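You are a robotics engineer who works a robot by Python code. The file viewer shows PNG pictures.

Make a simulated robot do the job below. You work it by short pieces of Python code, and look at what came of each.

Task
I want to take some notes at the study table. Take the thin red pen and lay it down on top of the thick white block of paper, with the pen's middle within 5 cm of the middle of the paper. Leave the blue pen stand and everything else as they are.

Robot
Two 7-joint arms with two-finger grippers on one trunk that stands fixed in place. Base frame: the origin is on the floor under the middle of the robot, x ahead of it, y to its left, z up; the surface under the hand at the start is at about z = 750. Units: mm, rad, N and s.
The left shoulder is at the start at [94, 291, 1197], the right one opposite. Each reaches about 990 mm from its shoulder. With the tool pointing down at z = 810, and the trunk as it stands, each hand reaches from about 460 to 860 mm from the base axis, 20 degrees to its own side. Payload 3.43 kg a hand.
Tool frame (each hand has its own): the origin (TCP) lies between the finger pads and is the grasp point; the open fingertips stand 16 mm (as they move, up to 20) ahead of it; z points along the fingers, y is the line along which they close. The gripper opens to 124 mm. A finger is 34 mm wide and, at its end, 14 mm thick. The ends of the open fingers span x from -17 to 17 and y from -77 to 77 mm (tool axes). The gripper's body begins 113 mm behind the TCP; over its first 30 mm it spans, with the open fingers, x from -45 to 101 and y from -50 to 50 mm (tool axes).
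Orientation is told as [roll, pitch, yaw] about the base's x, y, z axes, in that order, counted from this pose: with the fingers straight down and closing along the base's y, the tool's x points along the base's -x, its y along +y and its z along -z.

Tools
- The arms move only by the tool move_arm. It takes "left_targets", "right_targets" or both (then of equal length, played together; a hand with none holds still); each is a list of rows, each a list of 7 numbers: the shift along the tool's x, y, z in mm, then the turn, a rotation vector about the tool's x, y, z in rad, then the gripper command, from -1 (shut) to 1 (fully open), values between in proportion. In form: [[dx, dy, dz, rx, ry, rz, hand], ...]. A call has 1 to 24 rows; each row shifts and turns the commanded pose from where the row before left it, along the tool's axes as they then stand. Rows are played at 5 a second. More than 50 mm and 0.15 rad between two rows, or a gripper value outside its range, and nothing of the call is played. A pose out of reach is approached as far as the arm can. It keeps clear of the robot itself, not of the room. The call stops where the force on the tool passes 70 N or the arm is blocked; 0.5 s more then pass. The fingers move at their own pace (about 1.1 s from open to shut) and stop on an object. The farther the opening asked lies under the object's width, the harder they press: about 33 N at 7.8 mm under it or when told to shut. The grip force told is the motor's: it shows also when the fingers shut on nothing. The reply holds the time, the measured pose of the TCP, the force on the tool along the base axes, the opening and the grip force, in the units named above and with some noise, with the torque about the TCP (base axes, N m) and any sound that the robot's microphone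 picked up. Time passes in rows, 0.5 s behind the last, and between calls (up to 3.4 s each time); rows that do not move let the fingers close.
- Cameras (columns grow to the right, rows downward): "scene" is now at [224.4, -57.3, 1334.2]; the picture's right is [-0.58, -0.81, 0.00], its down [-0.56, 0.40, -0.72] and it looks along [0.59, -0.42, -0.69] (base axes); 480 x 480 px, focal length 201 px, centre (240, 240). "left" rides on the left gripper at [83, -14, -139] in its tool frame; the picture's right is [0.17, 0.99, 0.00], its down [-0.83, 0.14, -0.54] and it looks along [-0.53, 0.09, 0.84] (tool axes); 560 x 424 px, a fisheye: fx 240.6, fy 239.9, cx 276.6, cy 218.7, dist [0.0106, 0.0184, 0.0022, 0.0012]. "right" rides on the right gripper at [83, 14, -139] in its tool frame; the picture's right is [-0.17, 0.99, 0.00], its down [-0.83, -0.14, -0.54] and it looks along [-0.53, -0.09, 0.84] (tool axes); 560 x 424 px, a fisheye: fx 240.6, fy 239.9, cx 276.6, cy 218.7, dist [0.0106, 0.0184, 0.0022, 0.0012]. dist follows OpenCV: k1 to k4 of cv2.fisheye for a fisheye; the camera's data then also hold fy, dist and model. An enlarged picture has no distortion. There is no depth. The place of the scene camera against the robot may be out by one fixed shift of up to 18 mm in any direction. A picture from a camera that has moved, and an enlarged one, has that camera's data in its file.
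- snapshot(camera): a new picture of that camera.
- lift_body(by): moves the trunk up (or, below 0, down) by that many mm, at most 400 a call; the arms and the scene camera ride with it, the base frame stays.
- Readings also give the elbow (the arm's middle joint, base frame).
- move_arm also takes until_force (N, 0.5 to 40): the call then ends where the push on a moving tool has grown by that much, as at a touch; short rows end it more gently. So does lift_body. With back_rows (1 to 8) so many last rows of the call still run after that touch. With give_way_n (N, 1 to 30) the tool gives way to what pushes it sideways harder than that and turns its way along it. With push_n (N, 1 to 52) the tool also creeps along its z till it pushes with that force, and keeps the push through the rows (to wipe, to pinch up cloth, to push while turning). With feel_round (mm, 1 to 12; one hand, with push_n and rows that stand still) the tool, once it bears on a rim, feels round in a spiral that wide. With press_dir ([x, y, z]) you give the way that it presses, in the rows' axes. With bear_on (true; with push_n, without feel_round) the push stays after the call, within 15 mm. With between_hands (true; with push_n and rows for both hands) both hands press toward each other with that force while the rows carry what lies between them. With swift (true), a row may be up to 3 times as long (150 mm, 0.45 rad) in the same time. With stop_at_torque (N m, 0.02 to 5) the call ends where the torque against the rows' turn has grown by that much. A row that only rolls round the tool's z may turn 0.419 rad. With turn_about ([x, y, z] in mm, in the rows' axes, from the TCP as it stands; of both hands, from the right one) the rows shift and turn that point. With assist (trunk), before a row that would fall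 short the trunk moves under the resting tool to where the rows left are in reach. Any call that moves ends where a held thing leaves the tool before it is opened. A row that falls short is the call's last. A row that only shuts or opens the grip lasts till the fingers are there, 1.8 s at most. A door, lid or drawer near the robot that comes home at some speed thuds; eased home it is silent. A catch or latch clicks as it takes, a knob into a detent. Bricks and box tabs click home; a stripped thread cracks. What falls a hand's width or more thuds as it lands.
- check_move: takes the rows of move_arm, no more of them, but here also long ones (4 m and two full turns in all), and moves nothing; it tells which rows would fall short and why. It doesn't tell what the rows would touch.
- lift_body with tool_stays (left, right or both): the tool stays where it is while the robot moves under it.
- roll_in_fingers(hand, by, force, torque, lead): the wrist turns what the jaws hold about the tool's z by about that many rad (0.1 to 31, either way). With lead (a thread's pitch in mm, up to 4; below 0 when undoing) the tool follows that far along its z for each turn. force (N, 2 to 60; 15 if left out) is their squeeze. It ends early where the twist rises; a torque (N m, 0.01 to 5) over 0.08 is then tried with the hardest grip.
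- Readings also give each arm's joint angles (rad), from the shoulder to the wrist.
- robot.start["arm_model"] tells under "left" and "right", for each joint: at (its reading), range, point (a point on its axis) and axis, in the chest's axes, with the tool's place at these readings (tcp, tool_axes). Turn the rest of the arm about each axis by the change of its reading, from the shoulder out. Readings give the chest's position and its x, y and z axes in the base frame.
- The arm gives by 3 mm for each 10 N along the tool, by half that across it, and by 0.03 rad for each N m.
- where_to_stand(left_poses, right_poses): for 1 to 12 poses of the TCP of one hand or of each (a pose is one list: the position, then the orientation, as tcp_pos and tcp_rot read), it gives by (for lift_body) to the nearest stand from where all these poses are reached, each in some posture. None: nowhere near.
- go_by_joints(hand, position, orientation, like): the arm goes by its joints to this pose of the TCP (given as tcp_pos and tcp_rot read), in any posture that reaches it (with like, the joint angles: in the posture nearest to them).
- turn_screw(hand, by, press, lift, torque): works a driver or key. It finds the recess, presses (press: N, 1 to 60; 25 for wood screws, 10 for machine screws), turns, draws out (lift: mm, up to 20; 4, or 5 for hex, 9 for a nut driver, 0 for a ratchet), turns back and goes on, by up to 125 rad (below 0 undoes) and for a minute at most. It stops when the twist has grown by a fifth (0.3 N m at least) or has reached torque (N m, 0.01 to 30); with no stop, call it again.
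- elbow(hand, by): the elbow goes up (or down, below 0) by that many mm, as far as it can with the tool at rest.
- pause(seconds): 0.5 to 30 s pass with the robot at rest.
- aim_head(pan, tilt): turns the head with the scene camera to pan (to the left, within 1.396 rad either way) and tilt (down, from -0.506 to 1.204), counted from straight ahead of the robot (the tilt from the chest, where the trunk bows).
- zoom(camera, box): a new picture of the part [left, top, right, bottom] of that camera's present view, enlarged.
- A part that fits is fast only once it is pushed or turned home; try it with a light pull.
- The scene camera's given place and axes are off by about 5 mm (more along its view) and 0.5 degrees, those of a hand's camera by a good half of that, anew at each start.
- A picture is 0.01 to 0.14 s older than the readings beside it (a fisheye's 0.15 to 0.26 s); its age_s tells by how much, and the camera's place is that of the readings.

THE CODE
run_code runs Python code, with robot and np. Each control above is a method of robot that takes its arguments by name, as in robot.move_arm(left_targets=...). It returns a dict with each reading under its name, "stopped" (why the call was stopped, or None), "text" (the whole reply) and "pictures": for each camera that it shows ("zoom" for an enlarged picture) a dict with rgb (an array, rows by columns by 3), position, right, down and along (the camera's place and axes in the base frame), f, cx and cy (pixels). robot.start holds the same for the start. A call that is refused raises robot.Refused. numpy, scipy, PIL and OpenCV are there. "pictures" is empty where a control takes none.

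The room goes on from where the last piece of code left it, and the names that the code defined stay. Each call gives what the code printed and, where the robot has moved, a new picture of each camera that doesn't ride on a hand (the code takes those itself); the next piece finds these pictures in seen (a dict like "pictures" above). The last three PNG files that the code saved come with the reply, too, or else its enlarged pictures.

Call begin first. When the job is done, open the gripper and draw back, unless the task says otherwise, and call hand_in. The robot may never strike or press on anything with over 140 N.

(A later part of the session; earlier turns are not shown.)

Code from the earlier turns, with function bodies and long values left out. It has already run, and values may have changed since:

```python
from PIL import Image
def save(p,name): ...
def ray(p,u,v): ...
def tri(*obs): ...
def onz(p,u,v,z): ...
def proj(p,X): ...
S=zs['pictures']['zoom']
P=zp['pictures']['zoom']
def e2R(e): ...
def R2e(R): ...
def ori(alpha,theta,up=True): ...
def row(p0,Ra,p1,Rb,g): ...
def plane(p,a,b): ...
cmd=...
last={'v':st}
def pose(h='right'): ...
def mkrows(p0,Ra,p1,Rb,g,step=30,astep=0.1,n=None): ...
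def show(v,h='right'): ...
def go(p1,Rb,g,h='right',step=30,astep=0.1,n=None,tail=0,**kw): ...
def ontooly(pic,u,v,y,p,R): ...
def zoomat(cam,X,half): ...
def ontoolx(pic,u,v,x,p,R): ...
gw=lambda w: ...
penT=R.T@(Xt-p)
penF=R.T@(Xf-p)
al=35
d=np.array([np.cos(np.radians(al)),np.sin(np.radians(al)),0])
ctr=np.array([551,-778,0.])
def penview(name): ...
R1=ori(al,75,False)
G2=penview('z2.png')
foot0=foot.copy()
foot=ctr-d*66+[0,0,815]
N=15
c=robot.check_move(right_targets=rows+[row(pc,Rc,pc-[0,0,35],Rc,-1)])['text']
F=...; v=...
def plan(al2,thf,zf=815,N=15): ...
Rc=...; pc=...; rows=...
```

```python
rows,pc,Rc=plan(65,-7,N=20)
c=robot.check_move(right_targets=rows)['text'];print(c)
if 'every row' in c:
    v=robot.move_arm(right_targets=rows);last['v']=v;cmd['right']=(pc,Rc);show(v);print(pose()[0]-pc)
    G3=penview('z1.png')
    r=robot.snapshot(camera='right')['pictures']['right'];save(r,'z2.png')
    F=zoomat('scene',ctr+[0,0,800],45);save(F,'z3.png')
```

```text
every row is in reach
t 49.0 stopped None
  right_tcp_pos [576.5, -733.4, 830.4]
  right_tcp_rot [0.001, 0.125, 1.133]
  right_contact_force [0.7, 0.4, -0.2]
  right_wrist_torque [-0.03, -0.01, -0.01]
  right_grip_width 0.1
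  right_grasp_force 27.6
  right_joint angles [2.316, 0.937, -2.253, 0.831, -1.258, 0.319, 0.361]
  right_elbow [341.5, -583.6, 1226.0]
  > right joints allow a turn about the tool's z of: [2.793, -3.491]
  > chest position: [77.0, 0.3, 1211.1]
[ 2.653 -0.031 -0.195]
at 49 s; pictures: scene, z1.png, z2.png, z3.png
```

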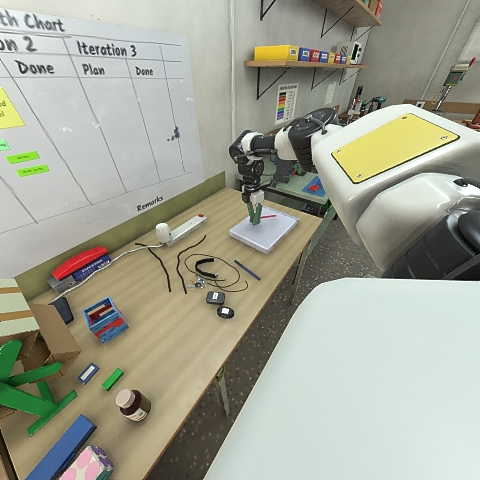

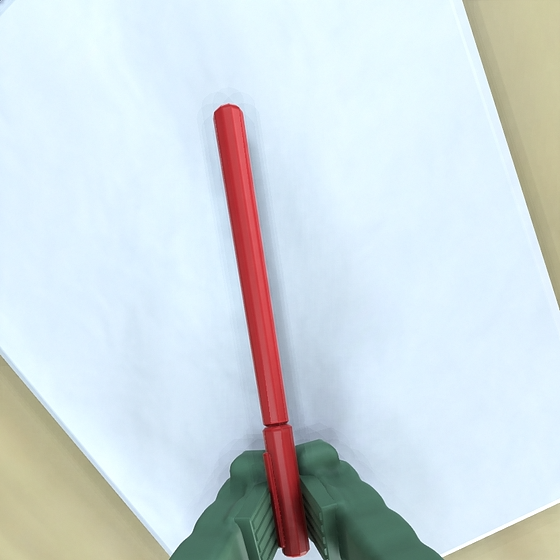

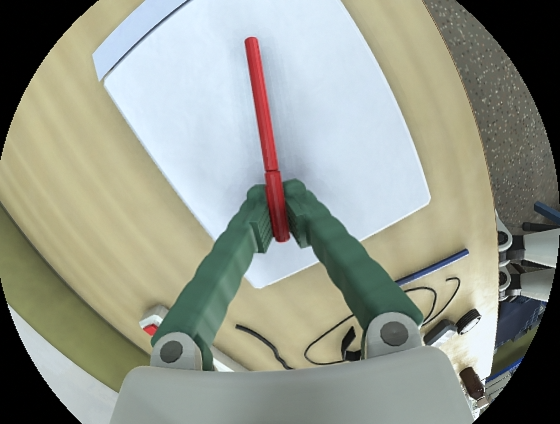

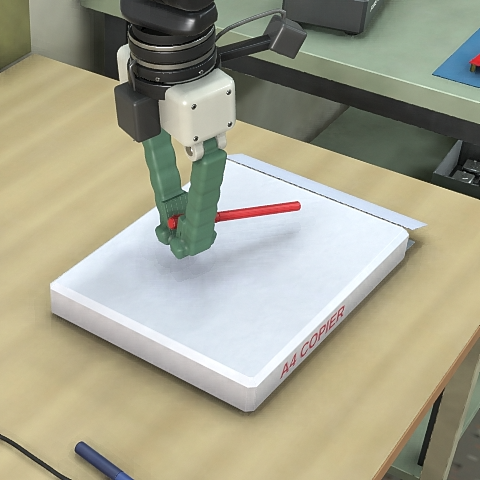

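```python
for uv in [(429,202),(256,289),(104,80)]:print(onz(r,*uv,782))
p,R=pose();print('pen mid',p+R@(penT+penF)/2,'foot',p+R@penF)
pc,Rc=cmd['right']
v=go(pc-[2,0,20],Rc,-1,step=4,until_force=3)
if not v['stopped']:
    pc,Rc=cmd['right']
    v=go(pc-[0,0,16],Rc,-1,step=1,until_force=2.5)
G3=penview('z1.png')
F=zoomat('scene',ctr+[0,0,790],30);save(F,'z2.png')
```

```text
[ 455.75  -640.875  782.   ]
[ 658.065 -652.281  782.   ]
[ 641.559 -914.262  782.   ]
pen mid [ 554.334 -777.356  827.479] foot [ 525.562 -837.8    815.135]
t 50.6 stopped None
  right_tcp_pos [573.4, -732.9, 809.7]
  right_tcp_rot [-0.001, 0.125, 1.133]
  right_contact_force [-0.6, 0.0, -0.4]
  right_wrist_torque [0.02, 0.01, 0.0]
  right_grip_width 0.1
  right_grasp_force 27.3
  right_joint angles [2.271, 0.941, -2.239, 0.831, -1.223, 0.314, 0.375]
  right_elbow [342.3, -586.3, 1209.6]
  > right joints allow a turn about the tool's z of: [2.793, -3.491]
  > chest position: [76.7, 0.1, 1211.1]
  err [ 1.553  0.469 -0.895] [-0.003  0.    -0.001]
t 53.3 stopped stopped in row 11 (right hand): the force on the tool changed by as much as was asked; the commanded pose now lies on the row's line, as far along as the tool got
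  right_tcp_pos [572.8, -733.2, 802.7]
  right_tcp_rot [-0.001, 0.125, 1.133]
  right_contact_force [0.4, 1.1, 0.5]
  right_wrist_torque [0.03, -0.01, 0.01]
  right_grip_width 0.1
  right_grasp_force 27.4
  right_joint angles [2.251, 0.937, -2.234, 0.824, -1.211, 0.316, 0.375]
  right_elbow [344.5, -586.8, 1205.8]
  > right joints allow a turn about the tool's z of: [2.793, -3.491]
  > chest position: [76.6, 0.3, 1211.1]
  > stopped in row 11 (right hand): the force on the tool changed by as much as was asked; the commanded pose now lies on the row's line, as far along as the tool got
  err [0.953 0.169 8.105] [-0.003  0.    -0.001]
at 53 s; pictures: scene, z1.png, z2.png
```

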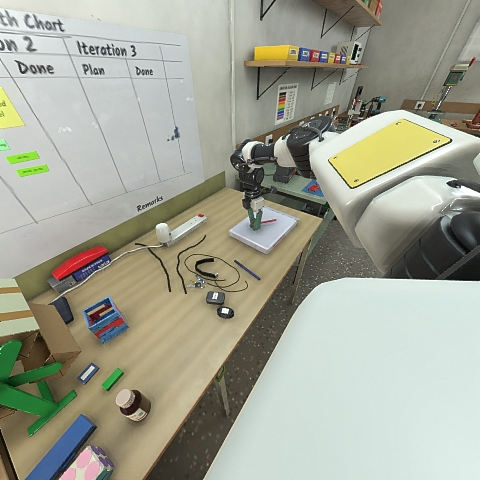

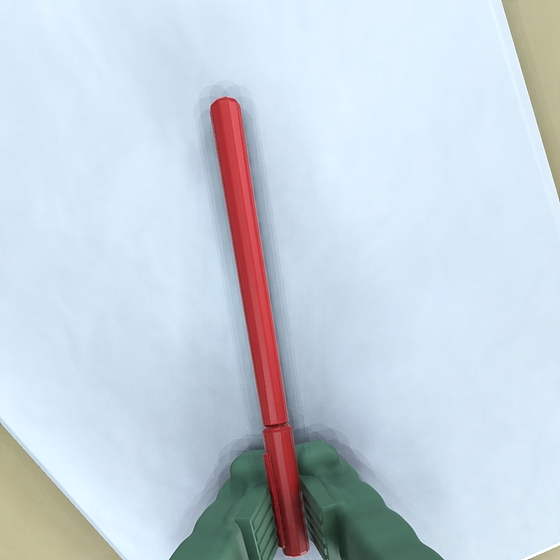

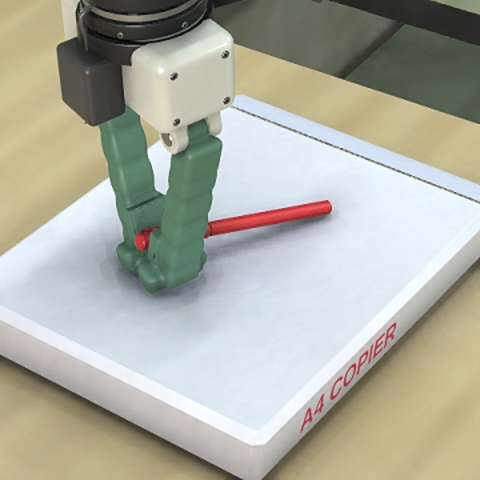

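```python
pc,Rc=cmd['right']
up=Rc.T@np.array([0,0,1.])
rows=[list(up*1.2)+[0,0,0,-1]]
for w in (3.3,6.6,9.9,13.2):
    rows+=[list(up*0.25)+[0,0,0,gw(w)],[0,0,0,0,0,0,gw(w)],[0,0,0,0,0,0,gw(w)]]
v=robot.move_arm(right_targets=[[float(a) for a in x] for x in rows]);last['v']=v;show(v);cmd['right']=(pc+[0,0,2.2],Rc)
G3=penview('z1.png')
F=zoomat('scene',ctr+[0,0,790],30);save(F,'z2.png')
```

```text
t 56.0 stopped None
  right_tcp_pos [572.8, -733.0, 805.1]
  right_tcp_rot [-0.003, 0.122, 1.142]
  right_contact_force [0.3, -0.3, 1.2]
  right_wrist_torque [0.06, 0.01, -0.02]
  right_grip_width 13.0
  right_grasp_force 0.1
  right_joint angles [2.258, 0.944, -2.232, 0.836, -1.211, 0.307, 0.372]
  right_elbow [337.5, -588.0, 1209.1]
  > right joints allow a turn about the tool's z of: [2.793, -3.491]
  > chest position: [76.6, 0.3, 1211.1]
at 56 s; pictures: scene, z1.png, z2.png
```

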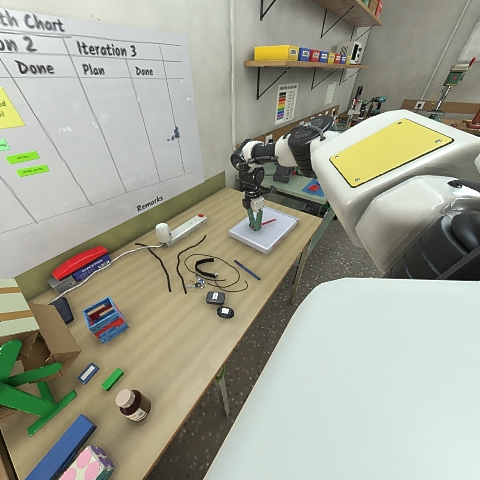

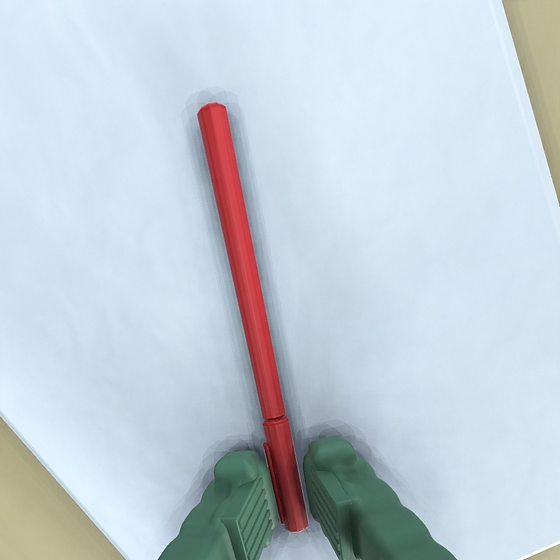

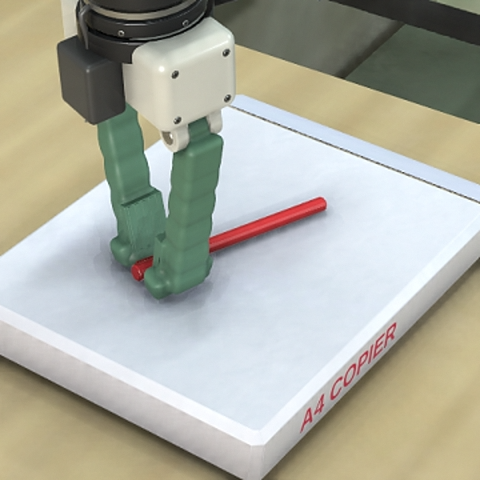

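```python
pc,Rc=cmd['right']
rows=[list(up*0.8)+[0,0,0,gw(w)] for w in (17,21,25,29)]+[[0,0,0,0,0,0,gw(29)]]
v=robot.move_arm(right_targets=[[float(a) for a in x] for x in rows]);last['v']=v;cmd['right']=(pc+[0,0,3.2],Rc)
pc,Rc=cmd['right']
v=go(pc+[0,0,30],Rc,gw(29),step=6)
pc,Rc=cmd['right']
R3=ori(65,0,False);p3=pc+[-15,15,140]
c=robot.check_move(right_targets=mkrows(pc,Rc,p3,R3,1,15))['text'];print(c)
if 'every row' in c: v=go(p3,R3,1,step=15)
r=robot.snapshot(camera='right')['pictures']['right'];save(r,'z1.png')
F=zoomat('scene',ctr+[0,0,790],45);save(F,'z2.png')
```

```text
t 59.1 stopped None
  right_tcp_pos [572.6, -731.5, 837.3]
  right_tcp_rot [-0.003, 0.122, 1.142]
  right_contact_force [-0.5, -0.2, 0.3]
  right_wrist_torque [-0.03, 0.03, -0.02]
  right_grip_width 28.7
  right_grasp_force 0.1
  right_joint angles [2.332, 0.96, -2.227, 0.862, -1.281, 0.288, 0.351]
  right_elbow [336.9, -592.6, 1225.5]
  > right joints allow a turn about the tool's z of: [2.793, -3.491]
  > chest position: [76.6, 0.2, 1211.1]
  err [-0.2  1.7 -0.8] [ 0.002 -0.003  0.009]
every row is in reach
t 61.4 stopped None
  right_tcp_pos [556.5, -716.7, 977.7]
  right_tcp_rot [0.005, -0.003, 1.138]
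  right_contact_force [-0.2, -0.4, -0.4]
  right_wrist_torque [-0.02, 0.0, -0.02]
  right_grip_width 124.0
  right_grasp_force 0.1
  right_joint angles [2.724, 0.984, -2.417, 0.932, -1.48, 0.459, 0.269]
  right_elbow [301.3, -598.2, 1301.8]
  > right joints allow a turn about the tool's z of: [2.618, -3.316]
  > chest position: [76.8, 0.6, 1211.1]
  err [-1.3  1.5 -0.4] [0.005 0.003 0.004]
at 61 s; pictures: scene, z1.png, z2.png
```

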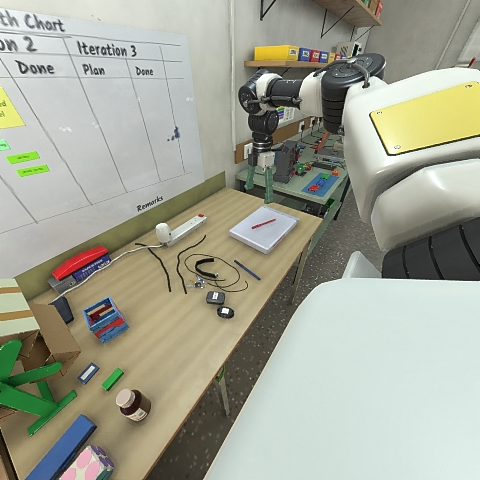

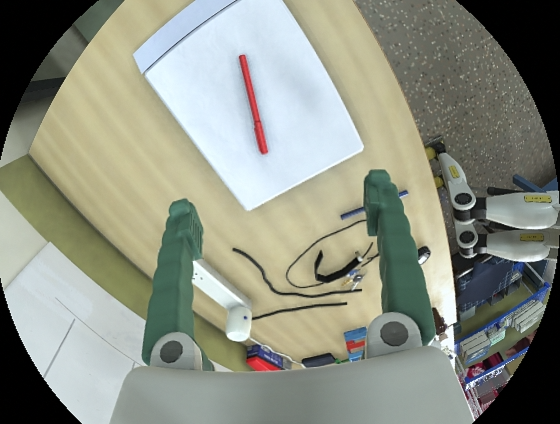

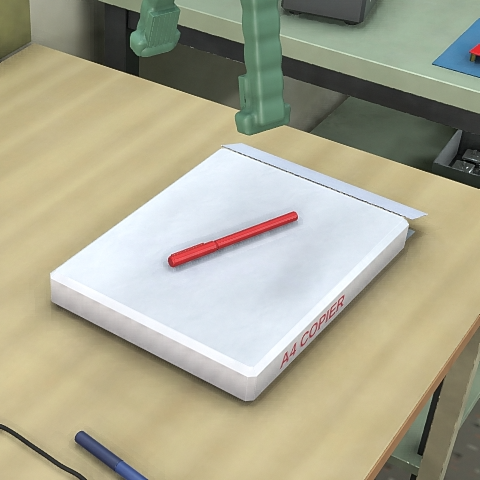

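```python
cs=np.array([onz(F,*uv,783) for uv in [(251,377),(48,274),(222,147),(411,221)]]);pe=np.array([onz(F,*uv,788) for uv in [(170,262),(297,215)]])
print('head view: paper mid',cs.mean(0),'pen mid',pe.mean(0),'offset',np.linalg.norm((cs.mean(0)-pe.mean(0))[:2]))
cs=np.array([onz(r,*uv,783) for uv in [(364,150),(248,211),(143,74)]]);pe=np.array([onz(r,*uv,788) for uv in [(242,55),(264,154)]])
m=(cs[0]+cs[2])/2;print('hand view: paper mid',m,'pen mid',pe.mean(0),'offset',np.linalg.norm((m-pe.mean(0))[:2]))
pl,Rl=cmd['left'];v=go(pl,Rl,1,h='left',n=1,tail=3)
robot.pause(seconds=3)
F2=zoomat('scene',ctr+[0,0,790],45);save(F2,'z1.png')
v=robot.aim_head(pan=-0.623,tilt=0.763)
S2=robot.zoom(camera='scene',box=[130,230,210,310])['pictures']['zoom']
Image.fromarray(np.hstack([S['rgb'],S2['rgb']]).astype(np.uint8)).save('z2.png')
s2=robot.snapshot(camera='scene')['pictures']['scene']
Image.fromarray(np.hstack([robot.start['pictures']['scene']['rgb'],s2['rgb']]).astype(np.uint8)).save('z3.png')
```

```text
head view: paper mid [ 559.052 -778.958  783.   ] pen mid [ 562.187 -784.28   788.   ] offset 6.176631857336826
hand view: paper mid [ 550.178 -776.236  783.   ] pen mid [ 551.995 -777.005  788.   ] offset 1.9736856159569962
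t 63.4 stopped None
  left_tcp_pos [431.2, 65.8, 1118.3]
  left_tcp_rot [-0.001, 0.001, 0.0]
  left_contact_force [-0.7, 0.0, 0.2]
  left_wrist_torque [-0.01, 0.02, -0.05]
  left_grip_width 124.1
  left_grasp_force 0.3
  left_joint angles [2.927, 0.236, -1.712, 1.99, -1.281, 0.705, -2.908]
  left_elbow [368.8, 351.7, 1465.9]
  > left joints allow a turn about the tool's z of: [0.0, -5.934]
  > chest position: [76.7, 0.2, 1211.1]
  err [-0.6  0.2  0.4] [ 0.001 -0.     0.002]
at 68 s; pictures: scene, z1.png, z2.png, z3.png
```

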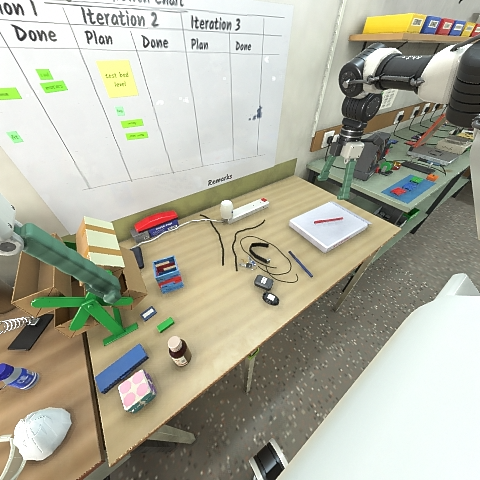

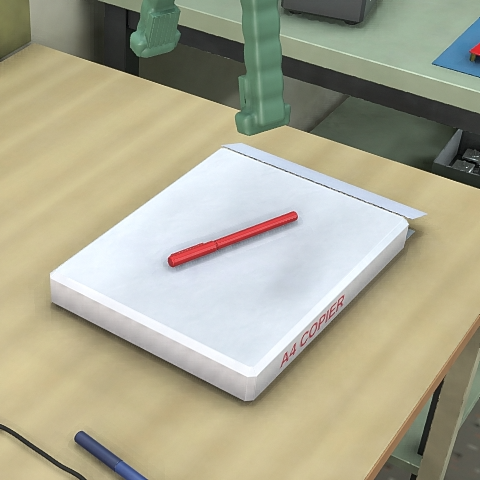

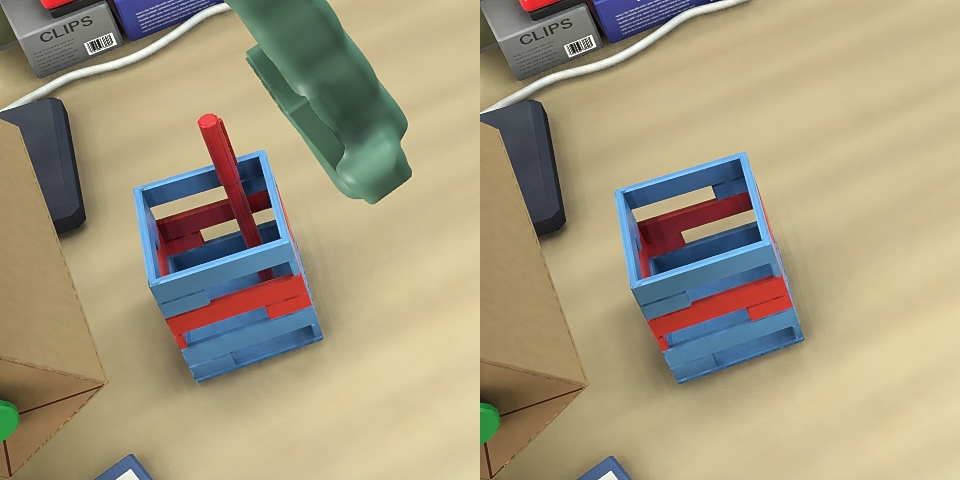

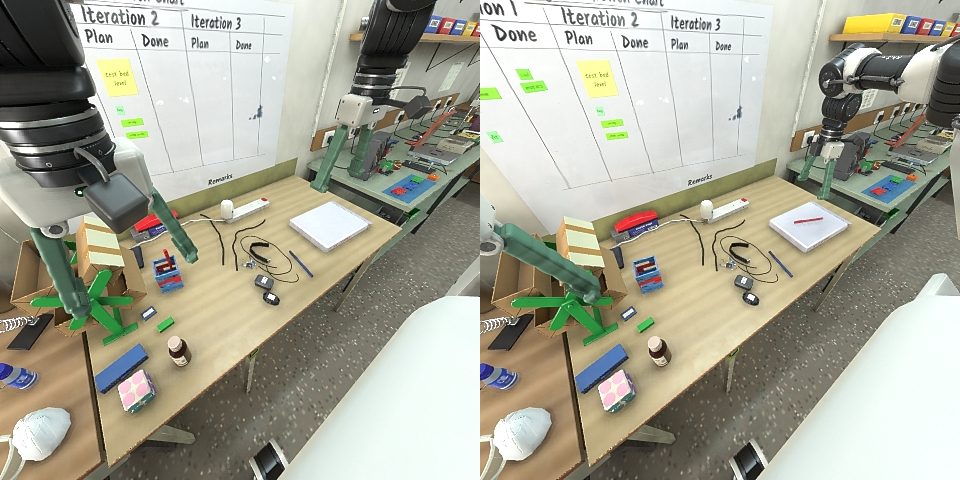

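Request:
hand_in()

```text
Handed in.
```

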